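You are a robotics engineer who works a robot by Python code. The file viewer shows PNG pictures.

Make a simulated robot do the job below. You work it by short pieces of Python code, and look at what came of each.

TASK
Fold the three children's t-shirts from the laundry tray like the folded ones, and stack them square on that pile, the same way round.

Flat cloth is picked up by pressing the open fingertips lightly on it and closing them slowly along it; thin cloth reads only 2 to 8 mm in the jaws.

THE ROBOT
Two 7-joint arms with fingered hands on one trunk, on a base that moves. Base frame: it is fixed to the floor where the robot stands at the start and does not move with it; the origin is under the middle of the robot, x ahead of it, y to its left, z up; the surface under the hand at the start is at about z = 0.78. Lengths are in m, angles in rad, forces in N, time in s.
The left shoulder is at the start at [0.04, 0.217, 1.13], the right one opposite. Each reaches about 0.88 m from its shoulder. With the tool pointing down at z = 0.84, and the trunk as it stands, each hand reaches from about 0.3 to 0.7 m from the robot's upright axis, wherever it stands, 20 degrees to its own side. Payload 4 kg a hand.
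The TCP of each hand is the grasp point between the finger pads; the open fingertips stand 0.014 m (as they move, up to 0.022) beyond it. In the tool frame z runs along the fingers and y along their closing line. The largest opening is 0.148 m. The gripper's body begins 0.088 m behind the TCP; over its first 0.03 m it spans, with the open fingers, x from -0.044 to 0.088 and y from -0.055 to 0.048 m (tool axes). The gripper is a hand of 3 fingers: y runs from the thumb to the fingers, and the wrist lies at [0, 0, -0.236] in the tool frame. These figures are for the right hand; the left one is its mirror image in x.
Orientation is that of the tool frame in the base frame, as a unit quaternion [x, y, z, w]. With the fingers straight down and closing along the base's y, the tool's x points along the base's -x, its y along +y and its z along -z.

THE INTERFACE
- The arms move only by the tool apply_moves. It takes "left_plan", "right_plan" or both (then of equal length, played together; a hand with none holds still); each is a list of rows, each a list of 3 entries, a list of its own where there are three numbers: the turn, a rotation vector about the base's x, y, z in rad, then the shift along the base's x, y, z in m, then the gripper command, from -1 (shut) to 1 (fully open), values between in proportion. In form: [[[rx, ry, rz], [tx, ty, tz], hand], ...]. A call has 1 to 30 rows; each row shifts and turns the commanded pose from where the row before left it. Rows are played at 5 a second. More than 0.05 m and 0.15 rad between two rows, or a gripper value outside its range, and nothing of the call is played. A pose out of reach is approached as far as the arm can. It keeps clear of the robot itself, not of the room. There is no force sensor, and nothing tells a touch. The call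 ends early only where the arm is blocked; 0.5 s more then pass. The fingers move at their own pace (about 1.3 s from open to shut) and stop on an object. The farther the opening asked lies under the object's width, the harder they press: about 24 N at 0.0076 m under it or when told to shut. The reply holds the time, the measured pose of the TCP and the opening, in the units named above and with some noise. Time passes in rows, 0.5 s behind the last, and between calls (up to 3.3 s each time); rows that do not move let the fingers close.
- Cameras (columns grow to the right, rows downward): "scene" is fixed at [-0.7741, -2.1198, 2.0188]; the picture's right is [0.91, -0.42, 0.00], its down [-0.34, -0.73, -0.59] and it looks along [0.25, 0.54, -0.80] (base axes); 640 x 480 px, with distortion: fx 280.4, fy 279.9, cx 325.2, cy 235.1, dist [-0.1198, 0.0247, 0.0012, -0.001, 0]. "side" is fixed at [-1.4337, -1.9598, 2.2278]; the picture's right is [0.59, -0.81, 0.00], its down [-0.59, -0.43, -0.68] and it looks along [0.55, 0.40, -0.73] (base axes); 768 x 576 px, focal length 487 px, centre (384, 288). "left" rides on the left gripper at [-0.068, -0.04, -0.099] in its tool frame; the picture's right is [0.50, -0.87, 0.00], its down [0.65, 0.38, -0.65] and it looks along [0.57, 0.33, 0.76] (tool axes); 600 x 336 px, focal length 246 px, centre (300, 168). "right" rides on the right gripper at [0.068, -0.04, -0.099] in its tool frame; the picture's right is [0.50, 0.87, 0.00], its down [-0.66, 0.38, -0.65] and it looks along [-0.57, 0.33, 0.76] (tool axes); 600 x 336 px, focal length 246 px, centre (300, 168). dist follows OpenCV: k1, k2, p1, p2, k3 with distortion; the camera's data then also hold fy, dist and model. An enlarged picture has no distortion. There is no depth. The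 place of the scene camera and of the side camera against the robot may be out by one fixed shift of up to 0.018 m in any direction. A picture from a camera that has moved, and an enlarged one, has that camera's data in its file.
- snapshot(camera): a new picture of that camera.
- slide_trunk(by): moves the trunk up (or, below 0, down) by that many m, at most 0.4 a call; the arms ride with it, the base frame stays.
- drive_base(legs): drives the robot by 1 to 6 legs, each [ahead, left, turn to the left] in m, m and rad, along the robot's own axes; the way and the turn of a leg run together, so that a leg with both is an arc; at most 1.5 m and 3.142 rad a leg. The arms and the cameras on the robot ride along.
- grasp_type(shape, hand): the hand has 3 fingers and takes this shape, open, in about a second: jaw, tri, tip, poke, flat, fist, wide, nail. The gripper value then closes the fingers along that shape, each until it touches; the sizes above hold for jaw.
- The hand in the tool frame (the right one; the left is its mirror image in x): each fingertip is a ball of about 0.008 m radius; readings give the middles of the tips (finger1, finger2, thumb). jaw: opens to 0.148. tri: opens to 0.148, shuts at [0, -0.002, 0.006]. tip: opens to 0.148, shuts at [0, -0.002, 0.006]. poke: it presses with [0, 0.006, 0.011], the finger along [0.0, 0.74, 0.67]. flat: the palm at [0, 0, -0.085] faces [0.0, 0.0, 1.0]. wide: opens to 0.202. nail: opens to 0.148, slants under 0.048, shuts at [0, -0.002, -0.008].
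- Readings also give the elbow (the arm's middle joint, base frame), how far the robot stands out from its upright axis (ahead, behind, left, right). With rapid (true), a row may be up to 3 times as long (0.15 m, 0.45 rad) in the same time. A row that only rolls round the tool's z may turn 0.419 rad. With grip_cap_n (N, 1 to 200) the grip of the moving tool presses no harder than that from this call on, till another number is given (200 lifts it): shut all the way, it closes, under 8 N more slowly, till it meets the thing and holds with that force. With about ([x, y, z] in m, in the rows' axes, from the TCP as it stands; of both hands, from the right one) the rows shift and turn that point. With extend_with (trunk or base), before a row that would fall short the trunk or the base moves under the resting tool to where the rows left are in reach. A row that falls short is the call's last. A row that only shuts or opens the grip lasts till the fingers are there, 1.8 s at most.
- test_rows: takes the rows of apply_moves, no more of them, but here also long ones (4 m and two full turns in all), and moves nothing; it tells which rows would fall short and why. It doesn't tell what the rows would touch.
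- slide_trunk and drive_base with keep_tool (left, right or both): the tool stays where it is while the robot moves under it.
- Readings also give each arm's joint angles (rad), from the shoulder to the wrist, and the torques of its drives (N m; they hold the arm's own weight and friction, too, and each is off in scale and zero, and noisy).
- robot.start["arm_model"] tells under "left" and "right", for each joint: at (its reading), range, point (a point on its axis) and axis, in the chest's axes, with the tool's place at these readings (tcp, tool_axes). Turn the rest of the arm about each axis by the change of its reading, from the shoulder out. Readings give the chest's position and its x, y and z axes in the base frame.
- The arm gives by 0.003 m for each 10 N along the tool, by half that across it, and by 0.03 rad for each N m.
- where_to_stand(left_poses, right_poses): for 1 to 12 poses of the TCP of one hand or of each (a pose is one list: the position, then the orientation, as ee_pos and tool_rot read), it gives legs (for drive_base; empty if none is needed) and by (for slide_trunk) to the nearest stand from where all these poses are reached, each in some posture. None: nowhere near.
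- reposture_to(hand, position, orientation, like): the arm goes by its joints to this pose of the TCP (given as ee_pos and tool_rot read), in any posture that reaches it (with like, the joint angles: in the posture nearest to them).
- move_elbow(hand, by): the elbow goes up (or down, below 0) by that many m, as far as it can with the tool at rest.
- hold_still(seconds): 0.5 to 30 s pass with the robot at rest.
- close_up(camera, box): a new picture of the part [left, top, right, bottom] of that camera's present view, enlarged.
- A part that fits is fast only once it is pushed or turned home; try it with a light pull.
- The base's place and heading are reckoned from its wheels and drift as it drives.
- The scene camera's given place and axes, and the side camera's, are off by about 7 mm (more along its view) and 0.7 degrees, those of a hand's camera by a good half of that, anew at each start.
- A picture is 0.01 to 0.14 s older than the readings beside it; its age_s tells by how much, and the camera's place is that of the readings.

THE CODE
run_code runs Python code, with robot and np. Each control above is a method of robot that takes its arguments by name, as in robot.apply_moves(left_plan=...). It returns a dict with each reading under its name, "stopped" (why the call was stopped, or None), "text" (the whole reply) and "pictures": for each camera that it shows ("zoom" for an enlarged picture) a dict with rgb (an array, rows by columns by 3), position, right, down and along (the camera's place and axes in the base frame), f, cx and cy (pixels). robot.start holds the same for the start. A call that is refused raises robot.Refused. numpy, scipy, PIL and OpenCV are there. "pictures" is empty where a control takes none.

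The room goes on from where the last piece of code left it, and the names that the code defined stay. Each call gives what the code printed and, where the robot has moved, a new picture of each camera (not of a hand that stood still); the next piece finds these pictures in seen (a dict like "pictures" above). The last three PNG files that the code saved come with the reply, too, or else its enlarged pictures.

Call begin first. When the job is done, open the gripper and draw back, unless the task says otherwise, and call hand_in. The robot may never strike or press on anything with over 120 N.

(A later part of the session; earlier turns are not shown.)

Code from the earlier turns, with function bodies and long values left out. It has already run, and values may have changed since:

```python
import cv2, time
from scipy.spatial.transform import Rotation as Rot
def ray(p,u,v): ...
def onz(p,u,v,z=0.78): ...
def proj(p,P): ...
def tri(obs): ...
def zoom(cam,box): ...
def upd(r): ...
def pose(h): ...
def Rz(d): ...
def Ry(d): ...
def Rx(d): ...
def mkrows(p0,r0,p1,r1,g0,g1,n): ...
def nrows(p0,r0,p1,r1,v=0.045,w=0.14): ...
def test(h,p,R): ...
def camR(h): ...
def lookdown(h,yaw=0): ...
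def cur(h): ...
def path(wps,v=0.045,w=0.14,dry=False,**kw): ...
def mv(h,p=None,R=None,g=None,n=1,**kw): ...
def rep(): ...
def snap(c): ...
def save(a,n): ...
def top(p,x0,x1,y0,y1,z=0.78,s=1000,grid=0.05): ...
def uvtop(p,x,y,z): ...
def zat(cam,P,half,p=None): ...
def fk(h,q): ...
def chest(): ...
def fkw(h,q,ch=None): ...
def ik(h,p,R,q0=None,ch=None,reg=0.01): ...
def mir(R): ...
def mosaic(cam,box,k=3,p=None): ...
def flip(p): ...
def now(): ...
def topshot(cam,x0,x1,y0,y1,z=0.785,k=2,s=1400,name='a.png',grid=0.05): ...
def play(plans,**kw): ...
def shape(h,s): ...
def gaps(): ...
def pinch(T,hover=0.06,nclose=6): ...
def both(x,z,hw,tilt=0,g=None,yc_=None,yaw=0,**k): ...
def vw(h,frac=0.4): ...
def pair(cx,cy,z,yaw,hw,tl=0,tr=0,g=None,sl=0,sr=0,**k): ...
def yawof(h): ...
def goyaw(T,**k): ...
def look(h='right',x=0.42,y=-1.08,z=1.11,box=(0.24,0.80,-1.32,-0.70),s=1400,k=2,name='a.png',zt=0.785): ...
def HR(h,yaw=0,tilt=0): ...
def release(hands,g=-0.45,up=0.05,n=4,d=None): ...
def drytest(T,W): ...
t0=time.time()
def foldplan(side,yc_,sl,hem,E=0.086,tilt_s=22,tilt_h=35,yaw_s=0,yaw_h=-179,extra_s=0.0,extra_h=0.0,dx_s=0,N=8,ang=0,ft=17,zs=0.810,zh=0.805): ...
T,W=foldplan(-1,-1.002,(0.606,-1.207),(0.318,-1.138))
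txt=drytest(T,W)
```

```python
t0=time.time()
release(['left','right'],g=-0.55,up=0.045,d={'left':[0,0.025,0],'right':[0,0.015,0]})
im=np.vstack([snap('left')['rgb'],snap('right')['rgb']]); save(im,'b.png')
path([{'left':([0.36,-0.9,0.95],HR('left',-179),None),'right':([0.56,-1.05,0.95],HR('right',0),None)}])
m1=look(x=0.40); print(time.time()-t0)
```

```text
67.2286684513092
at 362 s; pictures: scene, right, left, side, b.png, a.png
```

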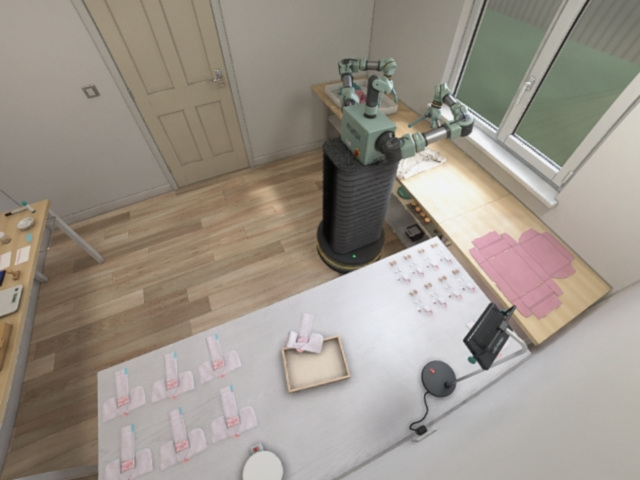

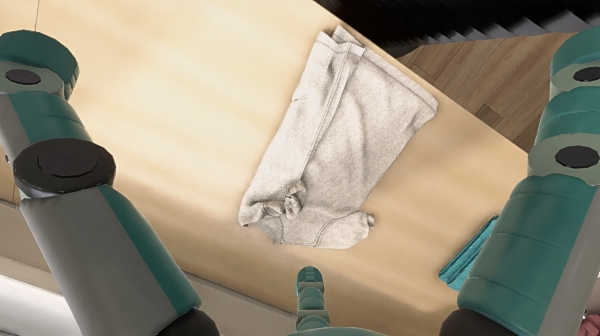

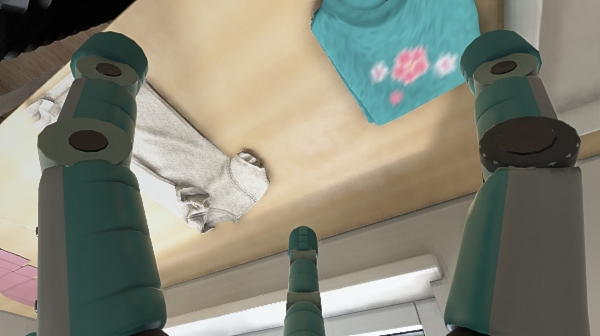

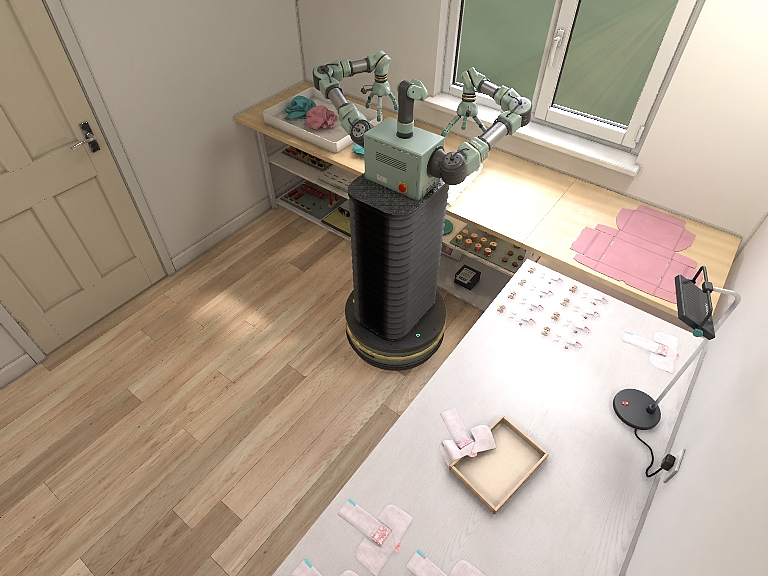

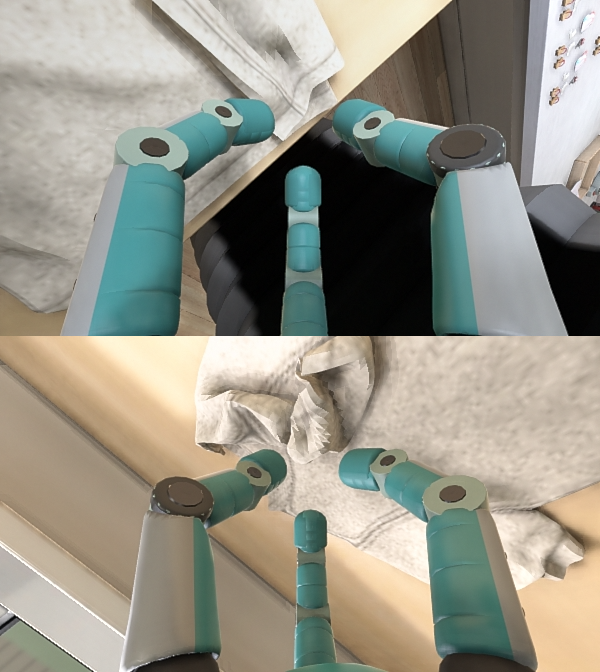

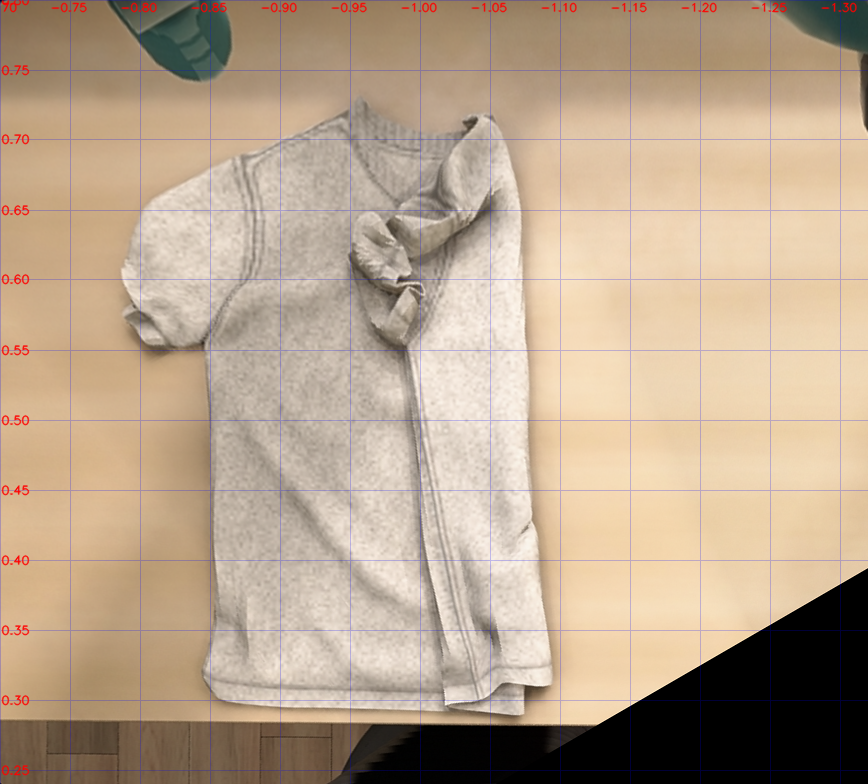

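```python
t0=time.time()
path([{'right':([0.50,-1.04,0.90],HR('right',0),1)}])
c1=flip(zat('right',[0.62,-0.99,0.80],0.06))
path([{'right':([0.45,-1.3,1.0],HR('right',0),1),'left':([0.61,-0.88,0.88],HR('left',-60),1)}])
c2=flip(zat('left',[0.62,-0.99,0.80],0.06))
save(np.hstack([c1['rgb'],c2['rgb']]),'a.png'); print(time.time()-t0)
```

```text
10.298450469970703
at 367 s; pictures: scene, right, left, side, a.png
```

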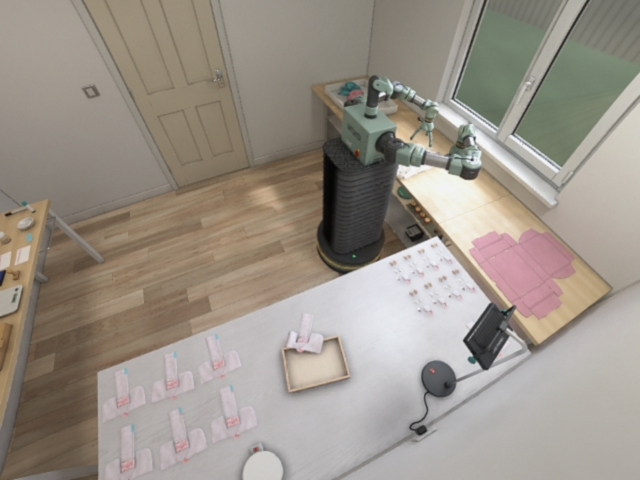

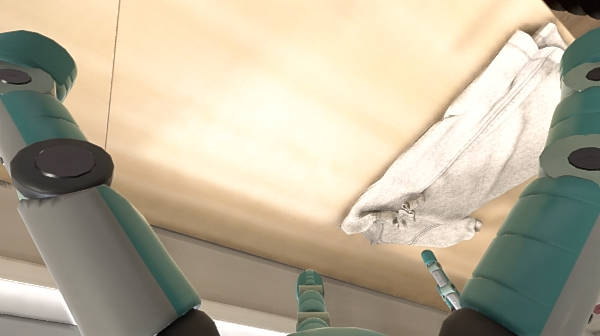

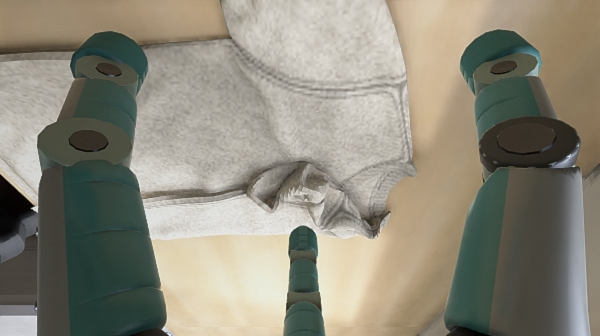

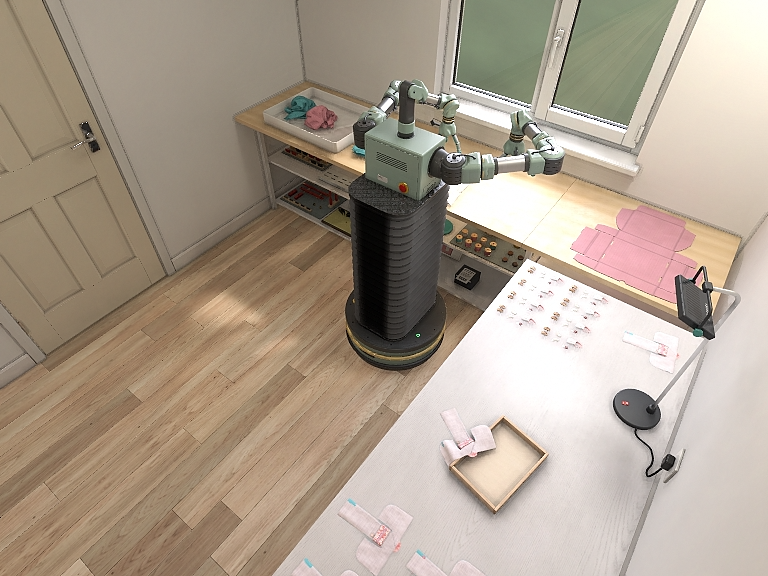

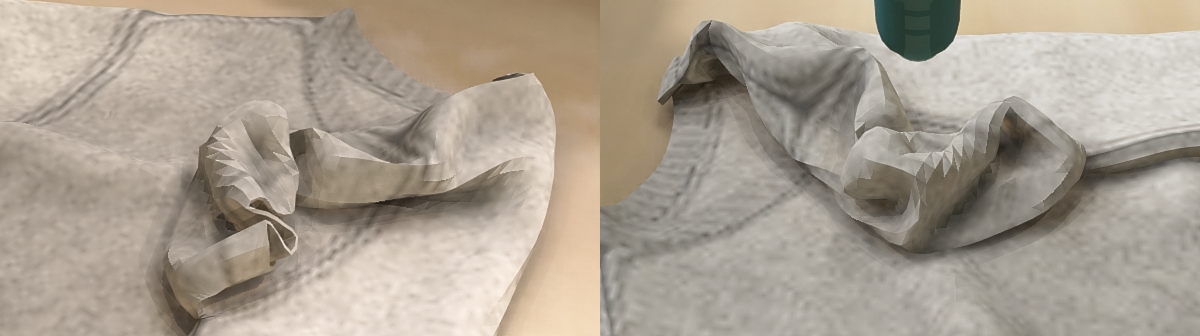

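```python
print('curl',tri([(c1,297,245),(c2,410,98)]))
print('lobe',tri([(c1,268,102),(c2,246,180)]))
print('cuff corner',tri([(c1,166,264),(c2,485,160)]))
print('neck',tri([(c1,533,74),(c2,110,22)]))
print('left tip',tri([(c1,205,143),(c2,310,250)]))
```

```text
curl (array([ 0.5788, -1.0117,  0.8122]), array([0.0011, 0.0011]))
lobe (array([ 0.6349, -0.9703,  0.8118]), array([0.0017, 0.0017]))
cuff corner (array([ 0.5547, -0.9807,  0.81  ]), array([0.0024, 0.0024]))
neck (array([ 0.6924, -1.0494,  0.8183]), array([0.0024, 0.0024]))
left tip (array([ 0.6153, -0.9535,  0.7979]), array([0.0001, 0.0001]))
at 367 s; pictures: none, as the robot has not moved
```

```python
t0=time.time()
def tipoff(h,R,g):
    gap=(g+1)/2*0.148; r=0.008+gap/2; f=np.array([[r*0.866,r*0.5,0.006],[-r*0.866,r*0.5,0.006],[0,-r,0.006]])
    return R.apply(f)
def brush(h,pts,dirdeg,g=-0.4,tilt=30,yaw=None,v=0.012,dry=False):
    """two fingers trailing; pts = (x,y,z of ball bottom); dirdeg= heading of stroke"""
    if yaw is None:
        yaw=dirdeg-90 if h=='right' else dirdeg+90
        yaw=(yaw+60)%360-60 if h=='right' else -((-yaw+60)%360-60)
    d=np.array([np.cos(np.radians(dirdeg)),np.sin(np.radians(dirdeg)),0])
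    Rt=Rot.from_rotvec(np.cross([0,0,1],d)*np.radians(tilt)); R=Rt*HR(h,yaw)
    off=tipoff(h,R,g)[:2].mean(0)-[0,0,0.008]
    P=[np.array(p)-off for p in pts]
    goyaw({h:(P[0]+[0,0,0.07],yaw,Rt,g)})
    return path([{h:(P[0],R,g),'v':0.025}]+[{h:(p,R,g),'v':v} for p in P[1:]]+[{h:(P[-1]+[0,0,0.06],R,g),'v':0.03}])
brush('left',[(0.598,-1.035,0.797),(0.598,-0.985,0.796),(0.598,-0.955,0.790),(0.598,-0.905,0.789)],90,g=-0.45)
m1=look(x=0.42,box=(0.45,0.80,-1.2,-0.75),s=1800); print(time.time()-t0)
```

```text
51.93030643463135
at 384 s; pictures: scene, right, left, side, a.png
```

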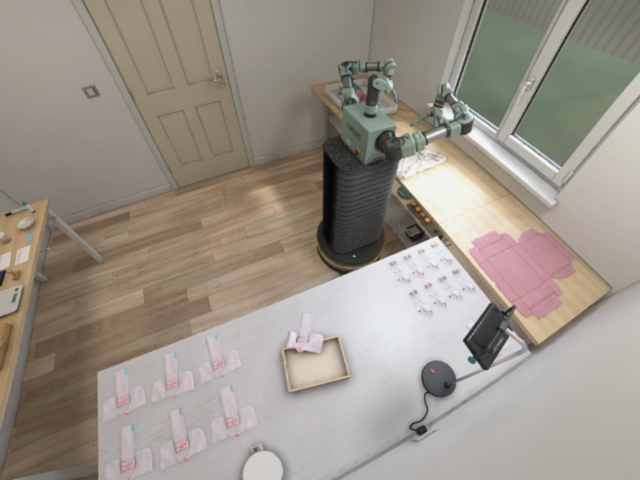

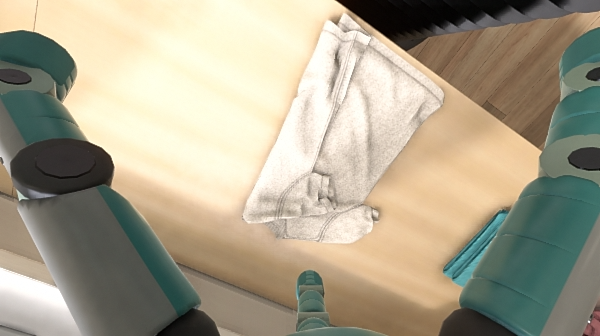

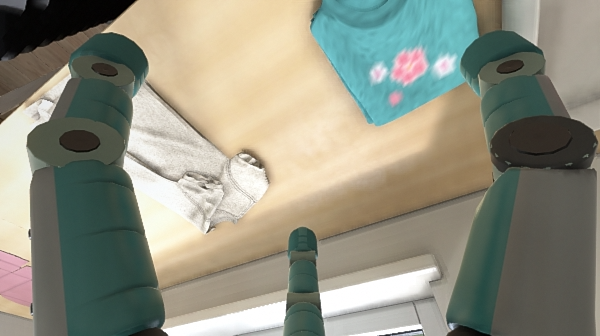

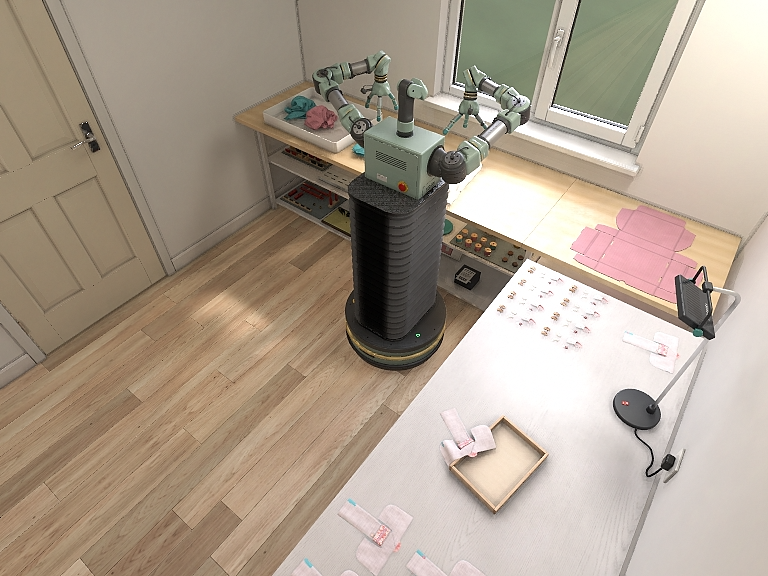

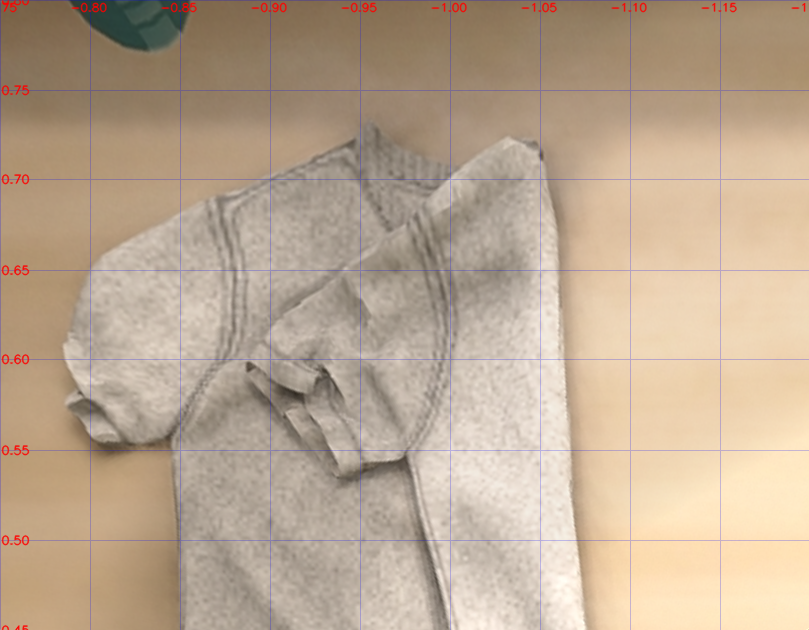

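```python
t0=time.time()
shape('right','jaw')
brush('right',[(0.595,-1.005,0.7865),(0.595,-1.053,0.7865)],-90,g=0.1,v=0.008,tilt=25)
m1=look(x=0.41,box=(0.26,0.78,-1.2,-0.75),s=1600); print(time.time()-t0)
```

```text
44.16825985908508
at 401 s; pictures: scene, right, side, a.png
```

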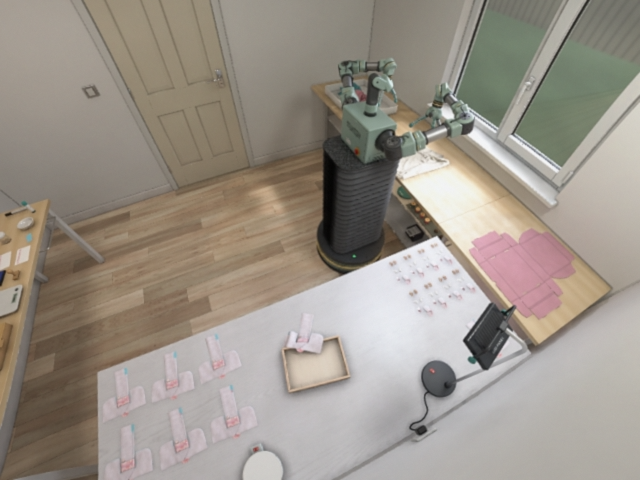

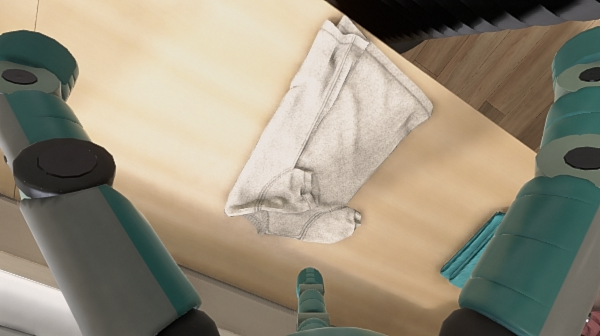

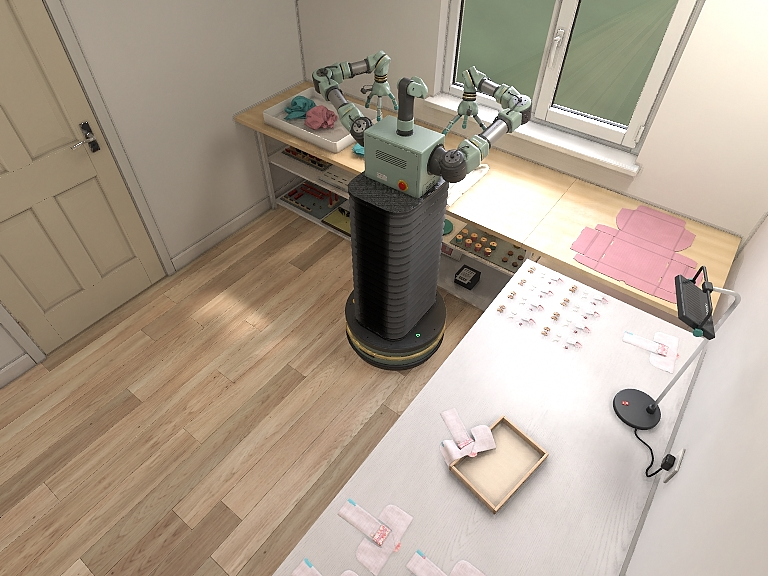

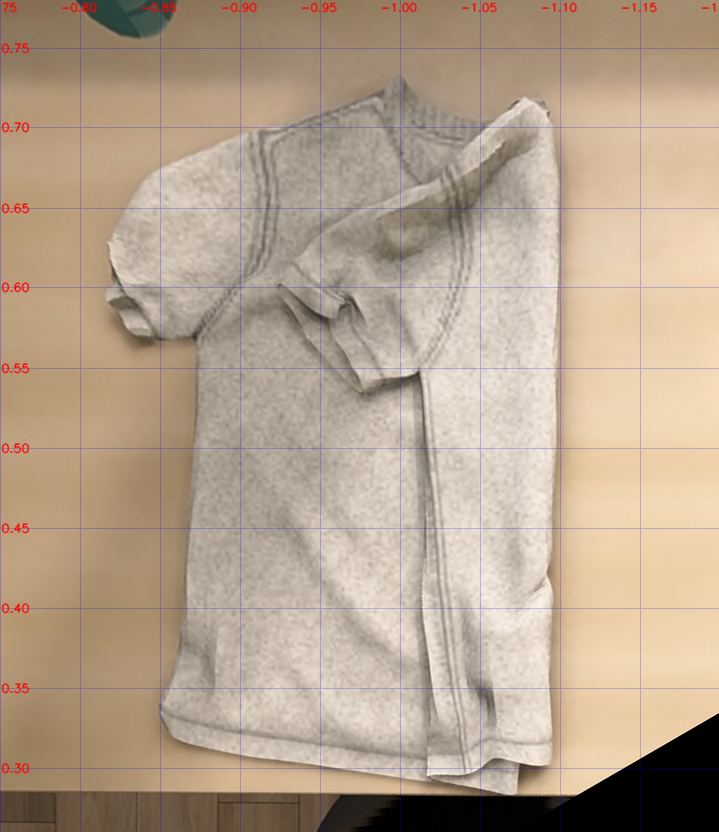

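```python
t0=time.time()
shape('right','jaw')
path([{'left':([0.625,-0.885,0.86],HR('left',0),-0.4)},{'left':([0.625,-0.885,0.806],None,None),'v':0.03},{'left':([0.625,-0.885,0.7945],None,None),'n':2}])
brush('right',[(0.605,-1.035,0.7885),(0.600,-1.095,0.7875)],-92,g=0.1,v=0.008,tilt=25)
mv('left',[0.62,-0.885,0.86],v=0.02)
m1=look(x=0.41,box=(0.26,0.78,-1.2,-0.75),s=1600); print(time.time()-t0)
```

```text
126.17824029922485
at 425 s; pictures: scene, side, a.png
```

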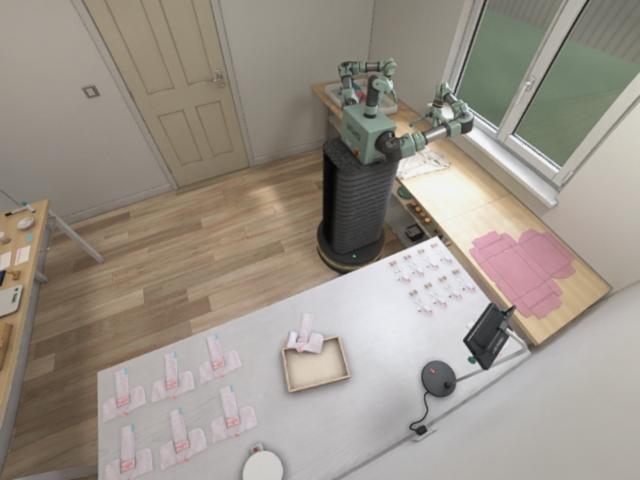

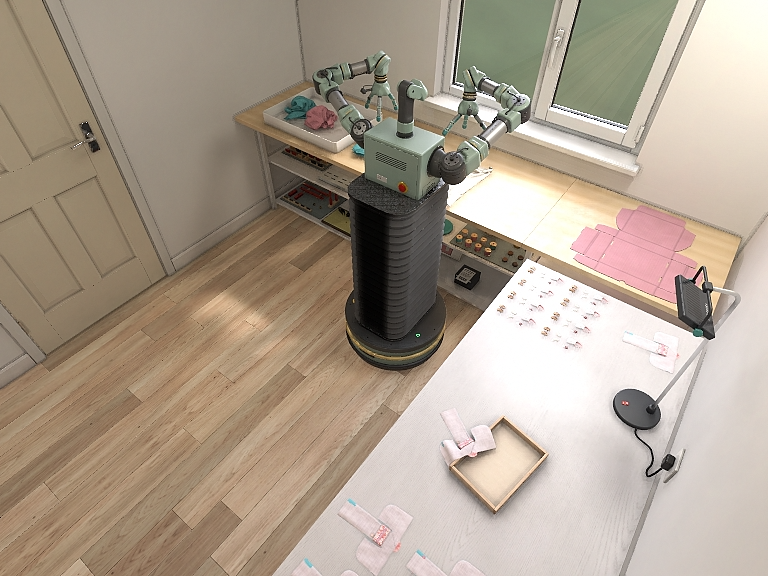

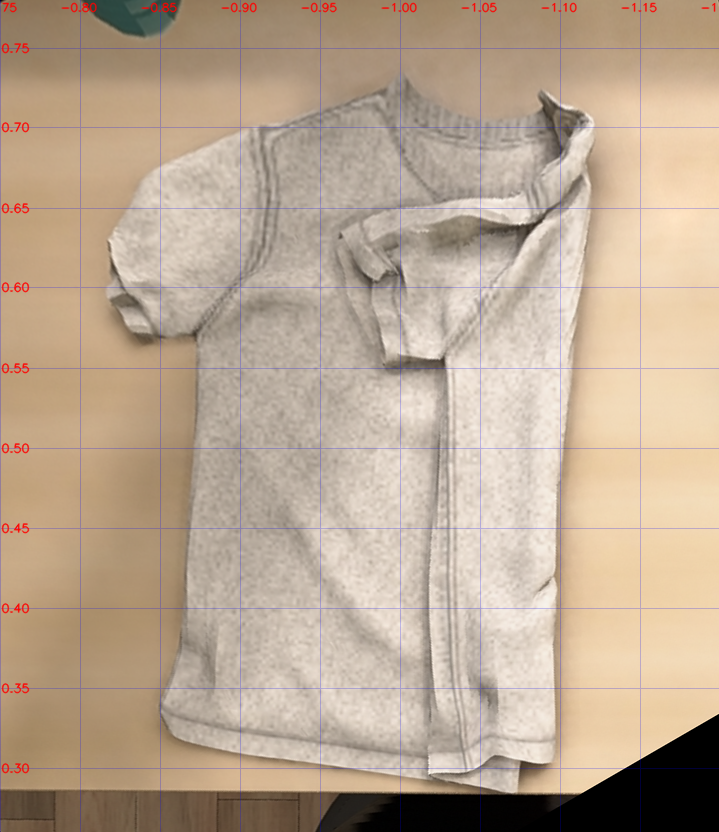

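```python
t0=time.time()
def foldplan(side,yc_,sl,hem,E=0.086,tilt_s=22,tilt_h=35,yaw_s=0,yaw_h=-179,extra_s=-0.03,extra_h=-0.005,dx_s=0,dx_h=0,N=8,ang=0,ft=17,ft0=0,zs=0.810,zh=0.805,g0=-0.55):
    # yaw_s: yaw of the sleeve hand (given as for the right hand); yaw_h: given as for the left hand
    hs='right' if side<0 else 'left'; hh='left' if side<0 else 'right'
    ys=yaw_s if side<0 else -yaw_s; yh=yaw_h if side<0 else -yaw_h
    T={hs:([sl[0],sl[1],0.7955],HR(hs,ys,ft0),g0),hh:([hem[0],hem[1],0.7955],HR(hh,yh),g0)}
    W=[]; n=np.array([-np.sin(np.radians(ang)),np.cos(np.radians(ang))])*side
    for i in range(1,N+1):
        a=np.pi*i/N; wp={'n':2}
        for h,g,tl,yw,ex,dx,zend,f,f0 in((hs,sl,tilt_s,ys,extra_s,dx_s,zs,ft,ft0),(hh,hem,tilt_h,yh,extra_h,dx_h,zh,0,0)):
            s0=(np.array(g)-[0.5,yc_])@n; s1=2*E-s0+0.008-ex; c=(s0+s1)/2; r=(s0-s1)/2
            s=c+r*np.cos(a); z=0.7955+(zend-0.7955)*i/N+0.85*r*np.sin(a)
            xy=np.array(g)+n*(s-s0)+[dx*i/N,0]
            wp[h]=([xy[0],xy[1],z],Rx(side*tl*i/N)*HR(h,yw,f0+(f-f0)*i/N),None)
        W.append(wp)
    return T,W
shape('right','jaw')
goyaw({'right':([0.36,-1.0,0.93],179,None,-0.55),'left':([0.60,-0.80,0.90],0,None,-0.55)})
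T,W=foldplan(1,-1.025,(0.648,-0.862),(0.338,-0.874),E=0.088,ang=-6,ft=20,tilt_s=20,extra_s=-0.025)
txt=drytest(T,W); print(txt, W[-1]['left'][0],W[-1]['right'][0])
if 'short' not in txt:
    pinch(T); path(W); print(gaps())
    release(['left','right'],g=-0.55,up=0.045,d={'left':[0,-0.01,0],'right':[0,-0.025,0]})
    save(np.vstack([snap('left')['rgb'],snap('right')['rgb']]),'b.png')
print(time.time()-t0)
```

```text
every row is in reach
 [np.float64(0.6327226881282481), np.float64(-1.0073539130286695), np.float64(0.81)] [np.float64(0.32990130292522835), np.float64(-0.9510539555737239), np.float64(0.805)]
pinch {'left': ([0.6458, -0.8609, 0.7967], 0.0139), 'right': ([0.3378, -0.8751, 0.7964], 0.0122)}
(0.013, 0.0083)
178.85109090805054
at 445 s; pictures: scene, right, left, side, b.png
```

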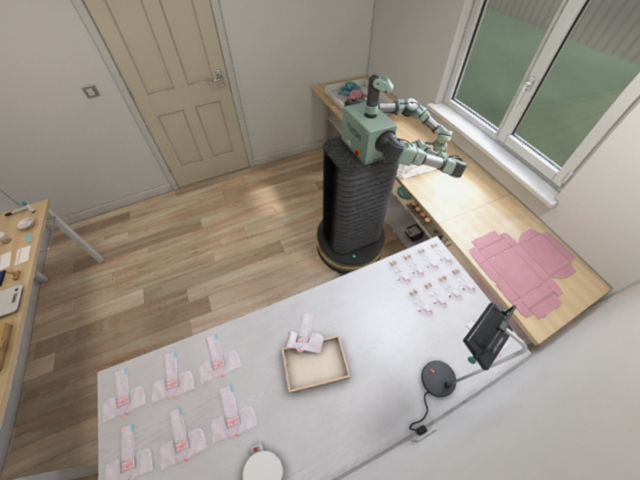

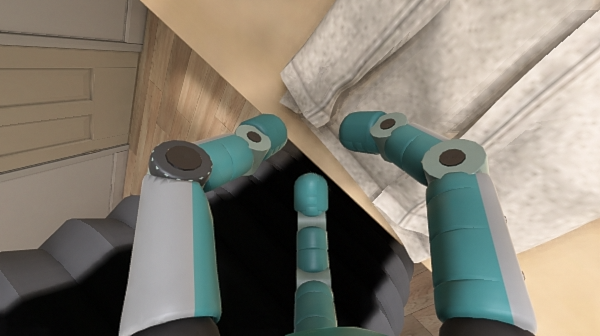

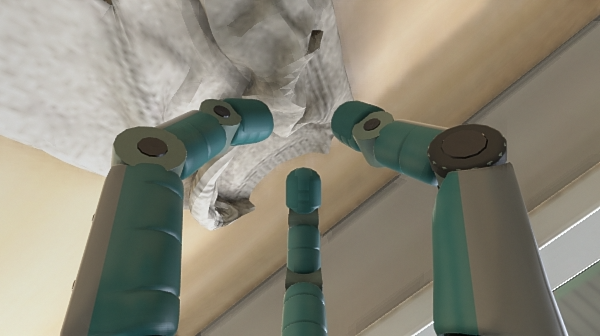

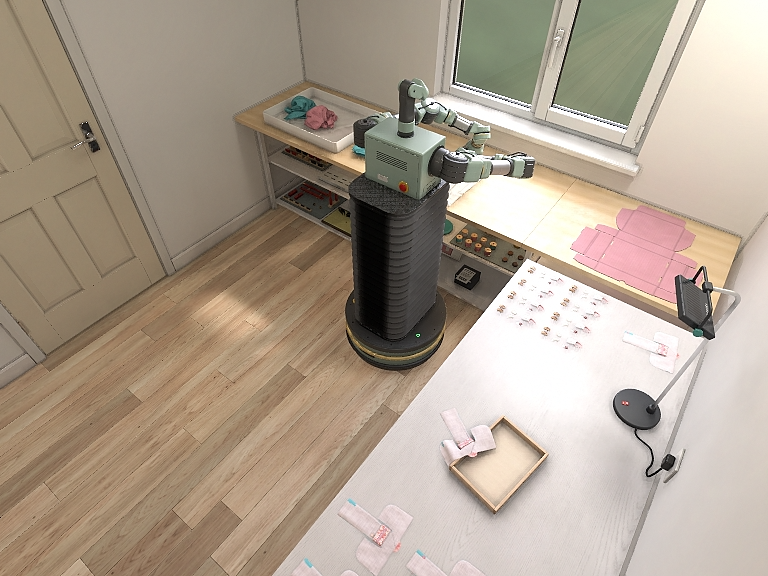

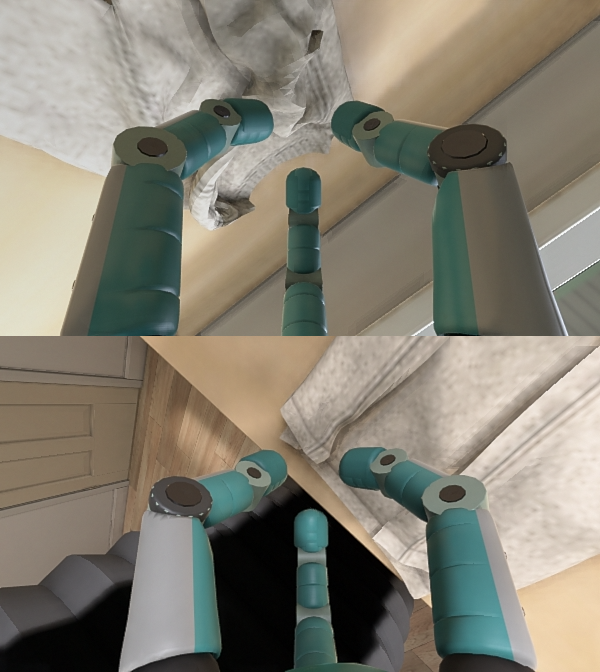

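```python
t0=time.time()
path([{'right':([0.36,-1.12,0.95],HR('right',179),None),'left':([0.56,-0.95,0.95],HR('left',0),None)}])
m1=look(x=0.41,box=(0.26,0.78,-1.2,-0.85),s=1700)
path([{'right':([0.50,-1.08,0.90],HR('right',0),1)}])
c1=flip(zat('right',[0.63,-1.02,0.80],0.07))
path([{'right':([0.45,-1.3,1.0],HR('right',0),1),'left':([0.61,-0.88,0.89],HR('left',-60),1)}])
c2=flip(zat('left',[0.63,-1.01,0.80],0.07))
save(np.hstack([c1['rgb'],c2['rgb']]),'b.png'); print(time.time()-t0)
```

```text
21.44878602027893
at 459 s; pictures: scene, right, left, side, a.png, b.png
```

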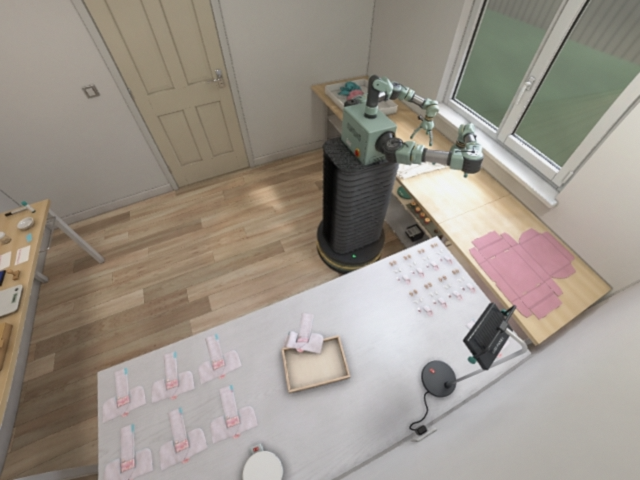

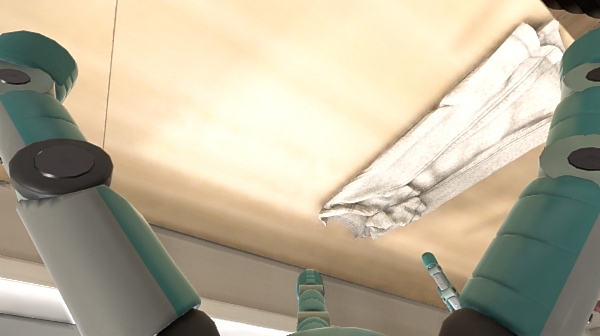

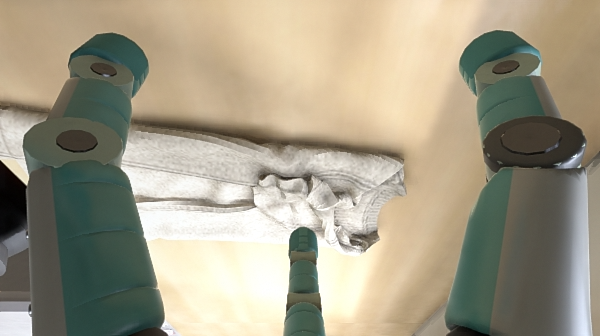

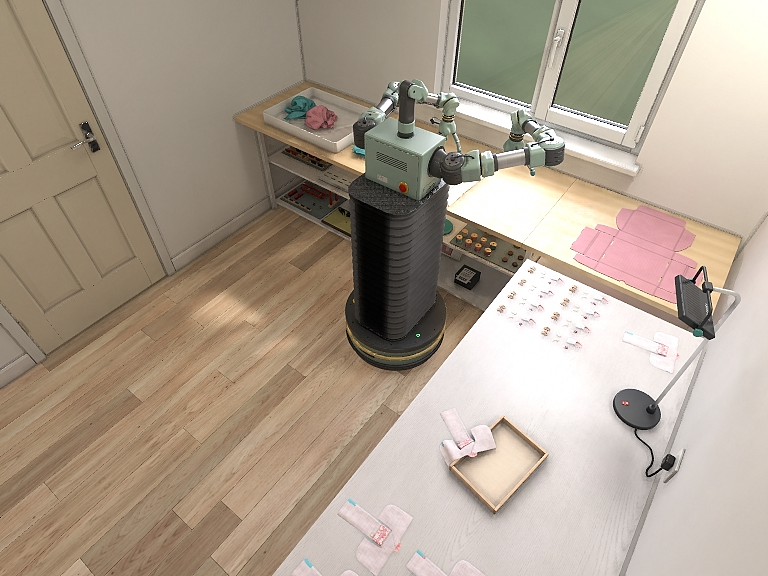

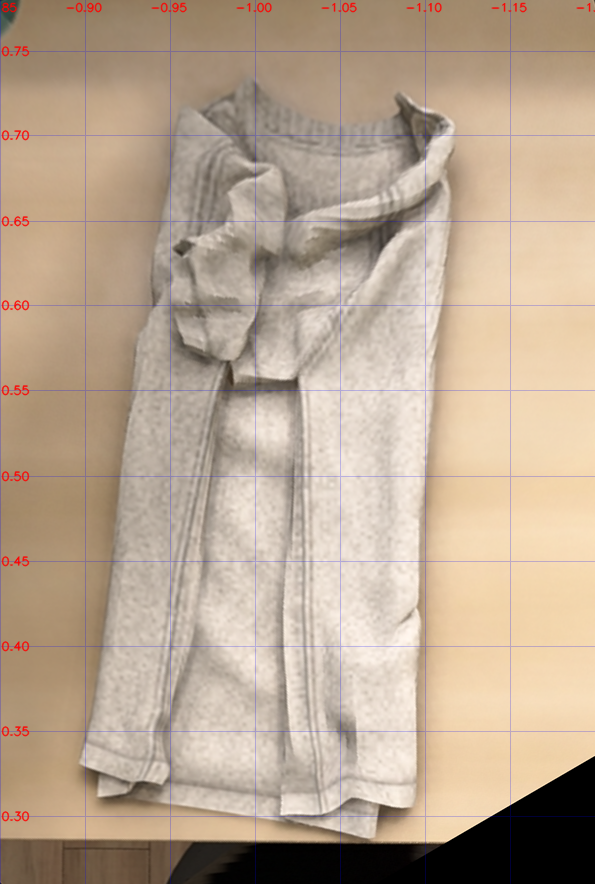

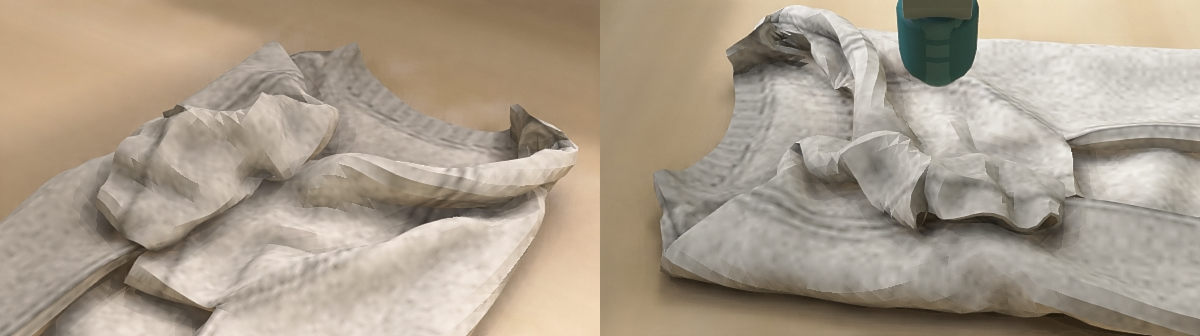

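```python
t0=time.time()
path([{'left':([0.45,-0.68,1.0],HR('left',0),None)}])
shape('right','jaw')
brush('right',[(0.602,-0.945,0.797),(0.600,-0.99,0.798),(0.596,-1.03,0.797),(0.592,-1.075,0.795)],-95,g=-0.45,tilt=30)
brush('right',[(0.362,-0.922,0.7885),(0.359,-0.950,0.7885)],-96,g=-0.4,tilt=25,v=0.007)
m1=look(x=0.41,box=(0.26,0.78,-1.2,-0.85),s=1700); print(time.time()-t0)
```

```text
66.08998012542725
at 485 s; pictures: scene, right, left, side, a.png
```

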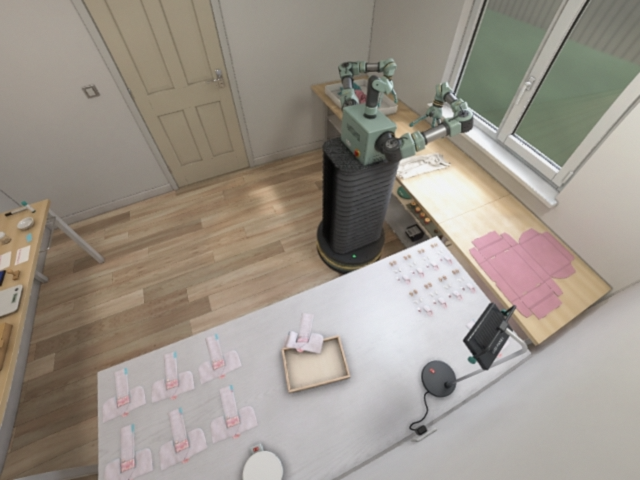

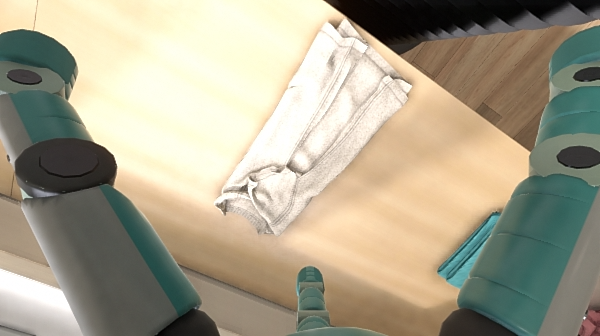

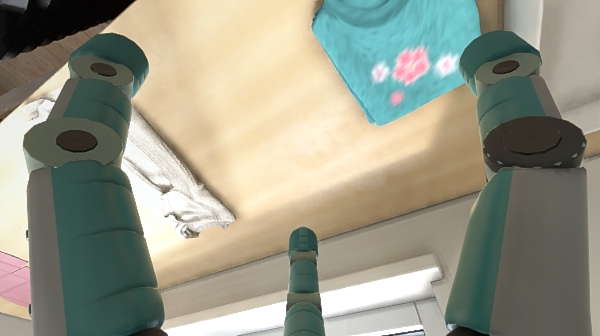

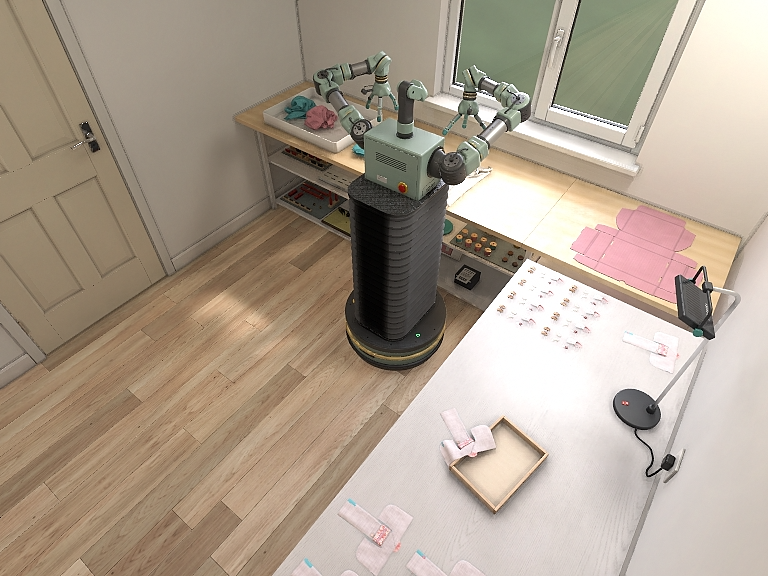

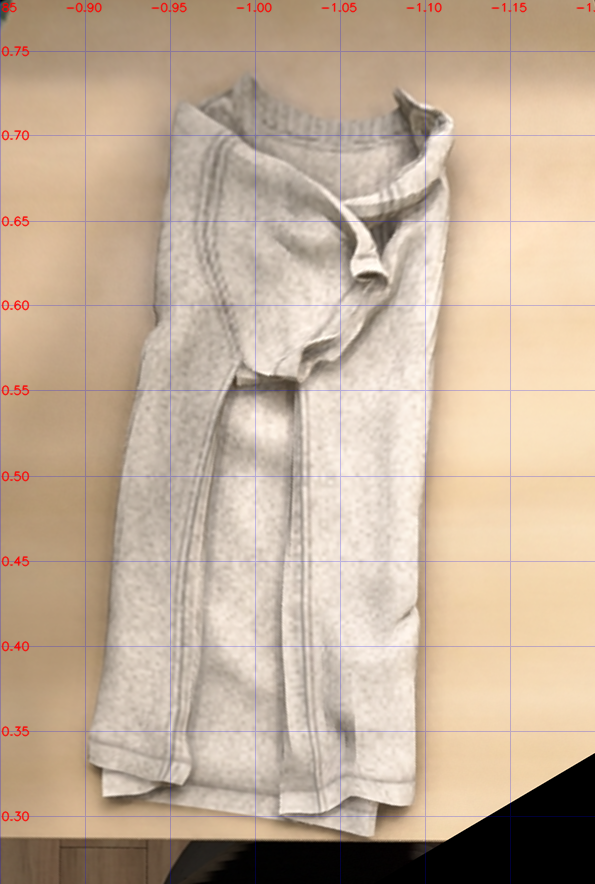

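```python
t0=time.time()
shape('right','jaw')
brush('right',[(0.365,-0.930,0.7878),(0.362,-0.958,0.7878)],-96,g=-0.4,tilt=25,v=0.007)
goyaw({'right':([0.42,-1.3,1.0],0,None,0)})
brush('left',[(0.345,-1.062,0.7880),(0.347,-1.040,0.7880)],86,g=-0.4,tilt=25,v=0.007)
m1=look(x=0.40,box=(0.26,0.78,-1.2,-0.85),s=1700); print(time.time()-t0)
```

```text
65.10578989982605
at 517 s; pictures: scene, right, side, a.png
```

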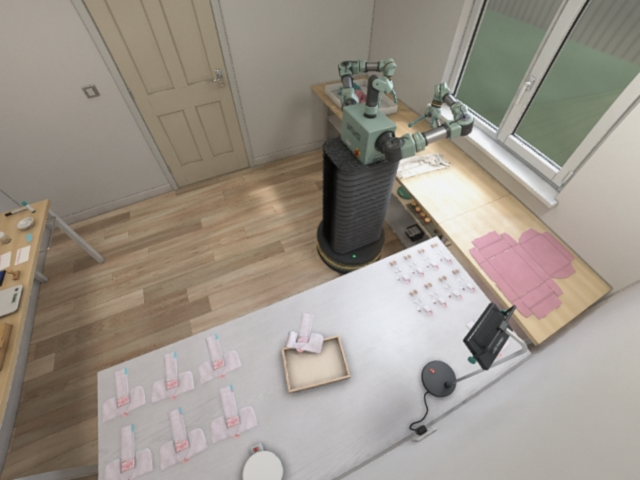

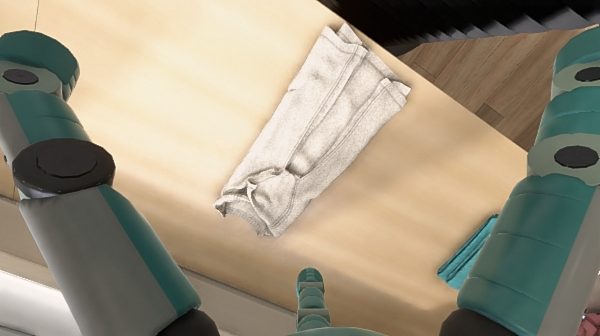

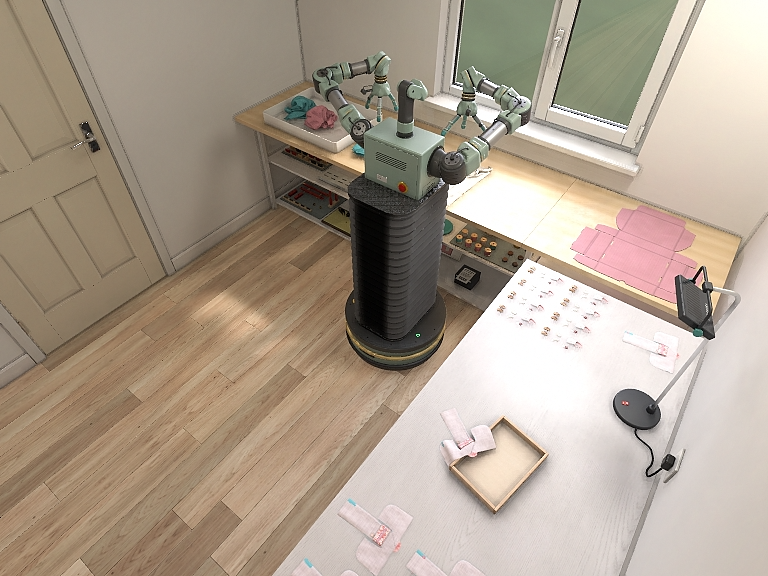

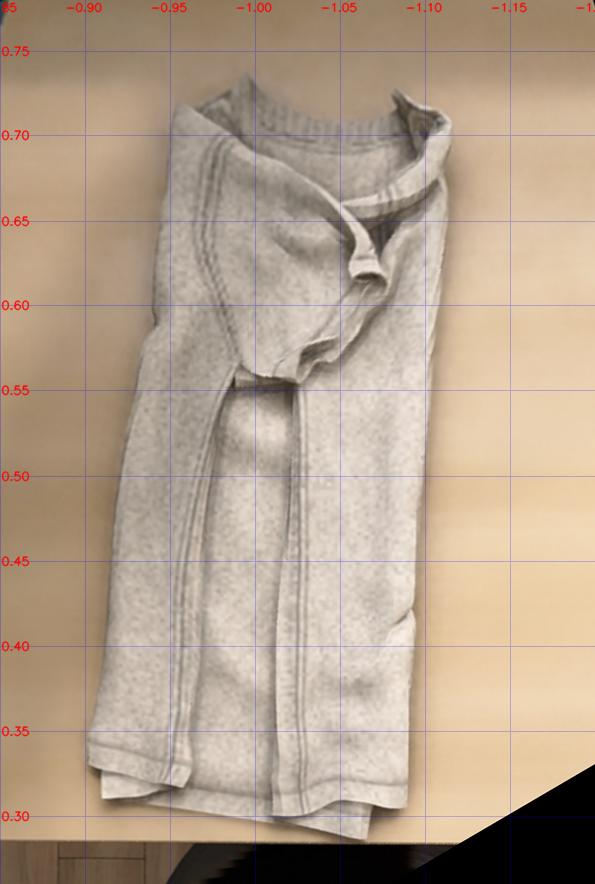

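```python
t0=time.time()
def halfplan(L0,R0_,L1,R1,yaw=0,N=10,ft=12,zend=0.815,g0=-0.45,hk=0.8):
    T={'left':([*L0,0.7955],HR('left',yaw),g0),'right':([*R0_,0.7955],HR('right',yaw),g0)}; W=[]
    for i in range(1,N+1):
        a=np.pi*i/N; s=(1-np.cos(a))/2; wp={'n':2}
        for h,p0,p1 in(('left',L0,L1),('right',R0_,R1)):
            p0=np.array(p0);p1=np.array(p1); r=np.linalg.norm(p1-p0)/2
            wp[h]=([*(p0+(p1-p0)*s),0.7955+(zend-0.7955)*i/N+hk*r*np.sin(a)],HR(h,yaw,ft*s),None)
        W.append(wp)
    return T,W
shape('right','jaw')
path([{'left':([0.37,-0.88,0.92],HR('left',-5),-0.45),'right':([0.37,-1.12,0.92],HR('right',-5),-0.45)}])
T,W=halfplan((0.336,-0.922),(0.320,-1.071),(0.688,-0.962),(0.674,-1.103),yaw=-5)
txt=drytest(T,W); print(txt)
if 'short' not in txt:
    pinch(T); path(W[:4]); print(gaps()); 
    save(zoom('scene',[390,120,510,210]),'b.png')
print(time.time()-t0)
```

```text
every row is in reach

pinch {'left': ([0.3319, -0.9223, 0.7955], 0.0134), 'right': ([0.3211, -1.0692, 0.7988], 0.0118)}
(0.011, 0.0114)
72.36629247665405
at 529 s; pictures: scene, right, left, side, b.png
```

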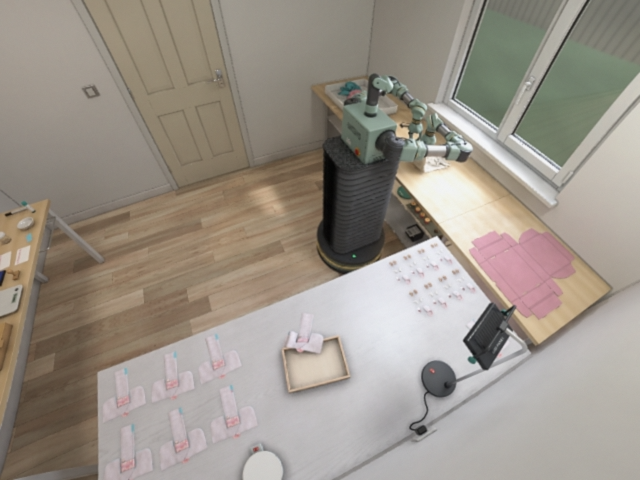

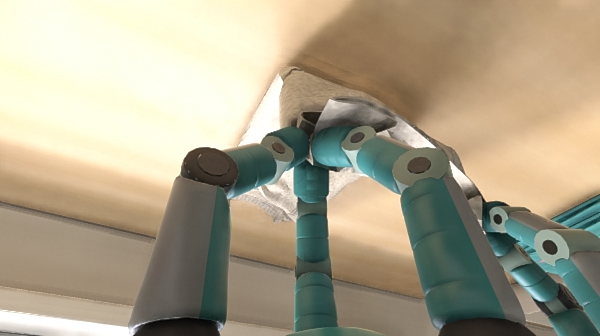

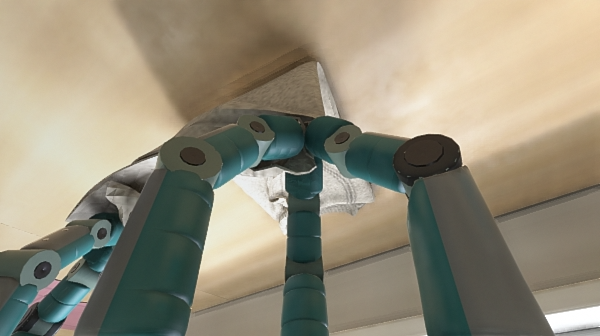

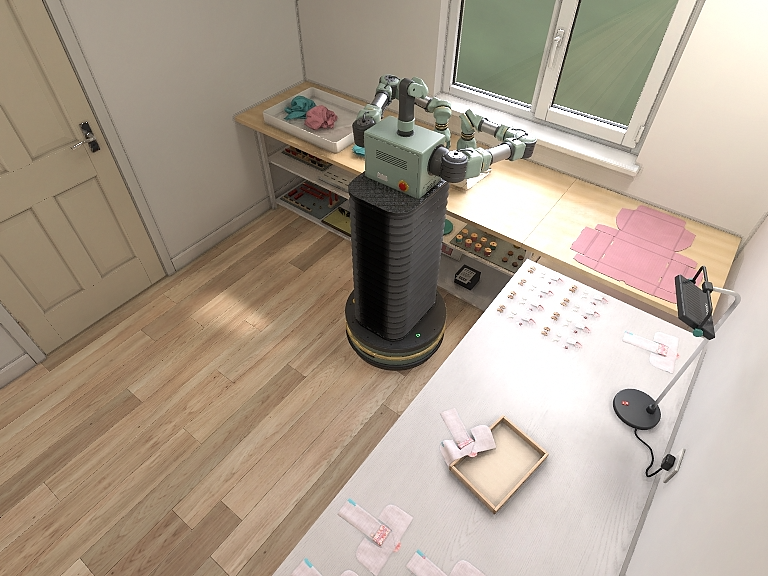

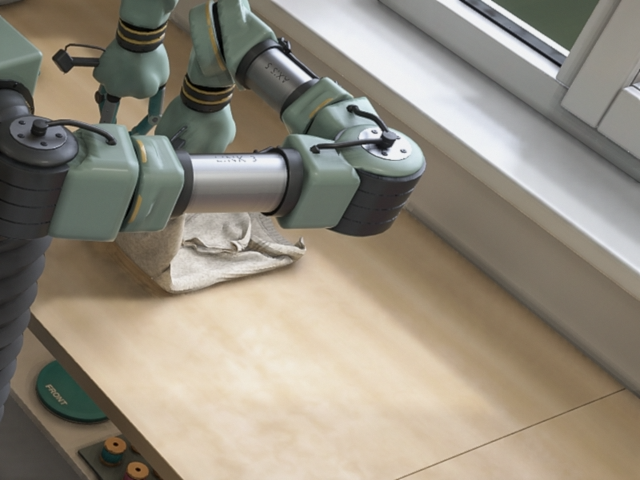

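```python
t0=time.time()
path(W[4:]); print(gaps())
release(['left','right'],g=-0.5,up=0.045,d={'left':[0.015,0,0],'right':[0.015,0,0]})
save(np.vstack([snap('left')['rgb'],snap('right')['rgb']]),'b.png')
m1=look(x=0.44,z=1.05,box=(0.42,0.80,-1.2,-0.85),s=2000,zt=0.795); print(time.time()-t0)
```

```text
(0.011, 0.0114)
101.28583788871765
at 543 s; pictures: scene, right, left, side, b.png, a.png
```

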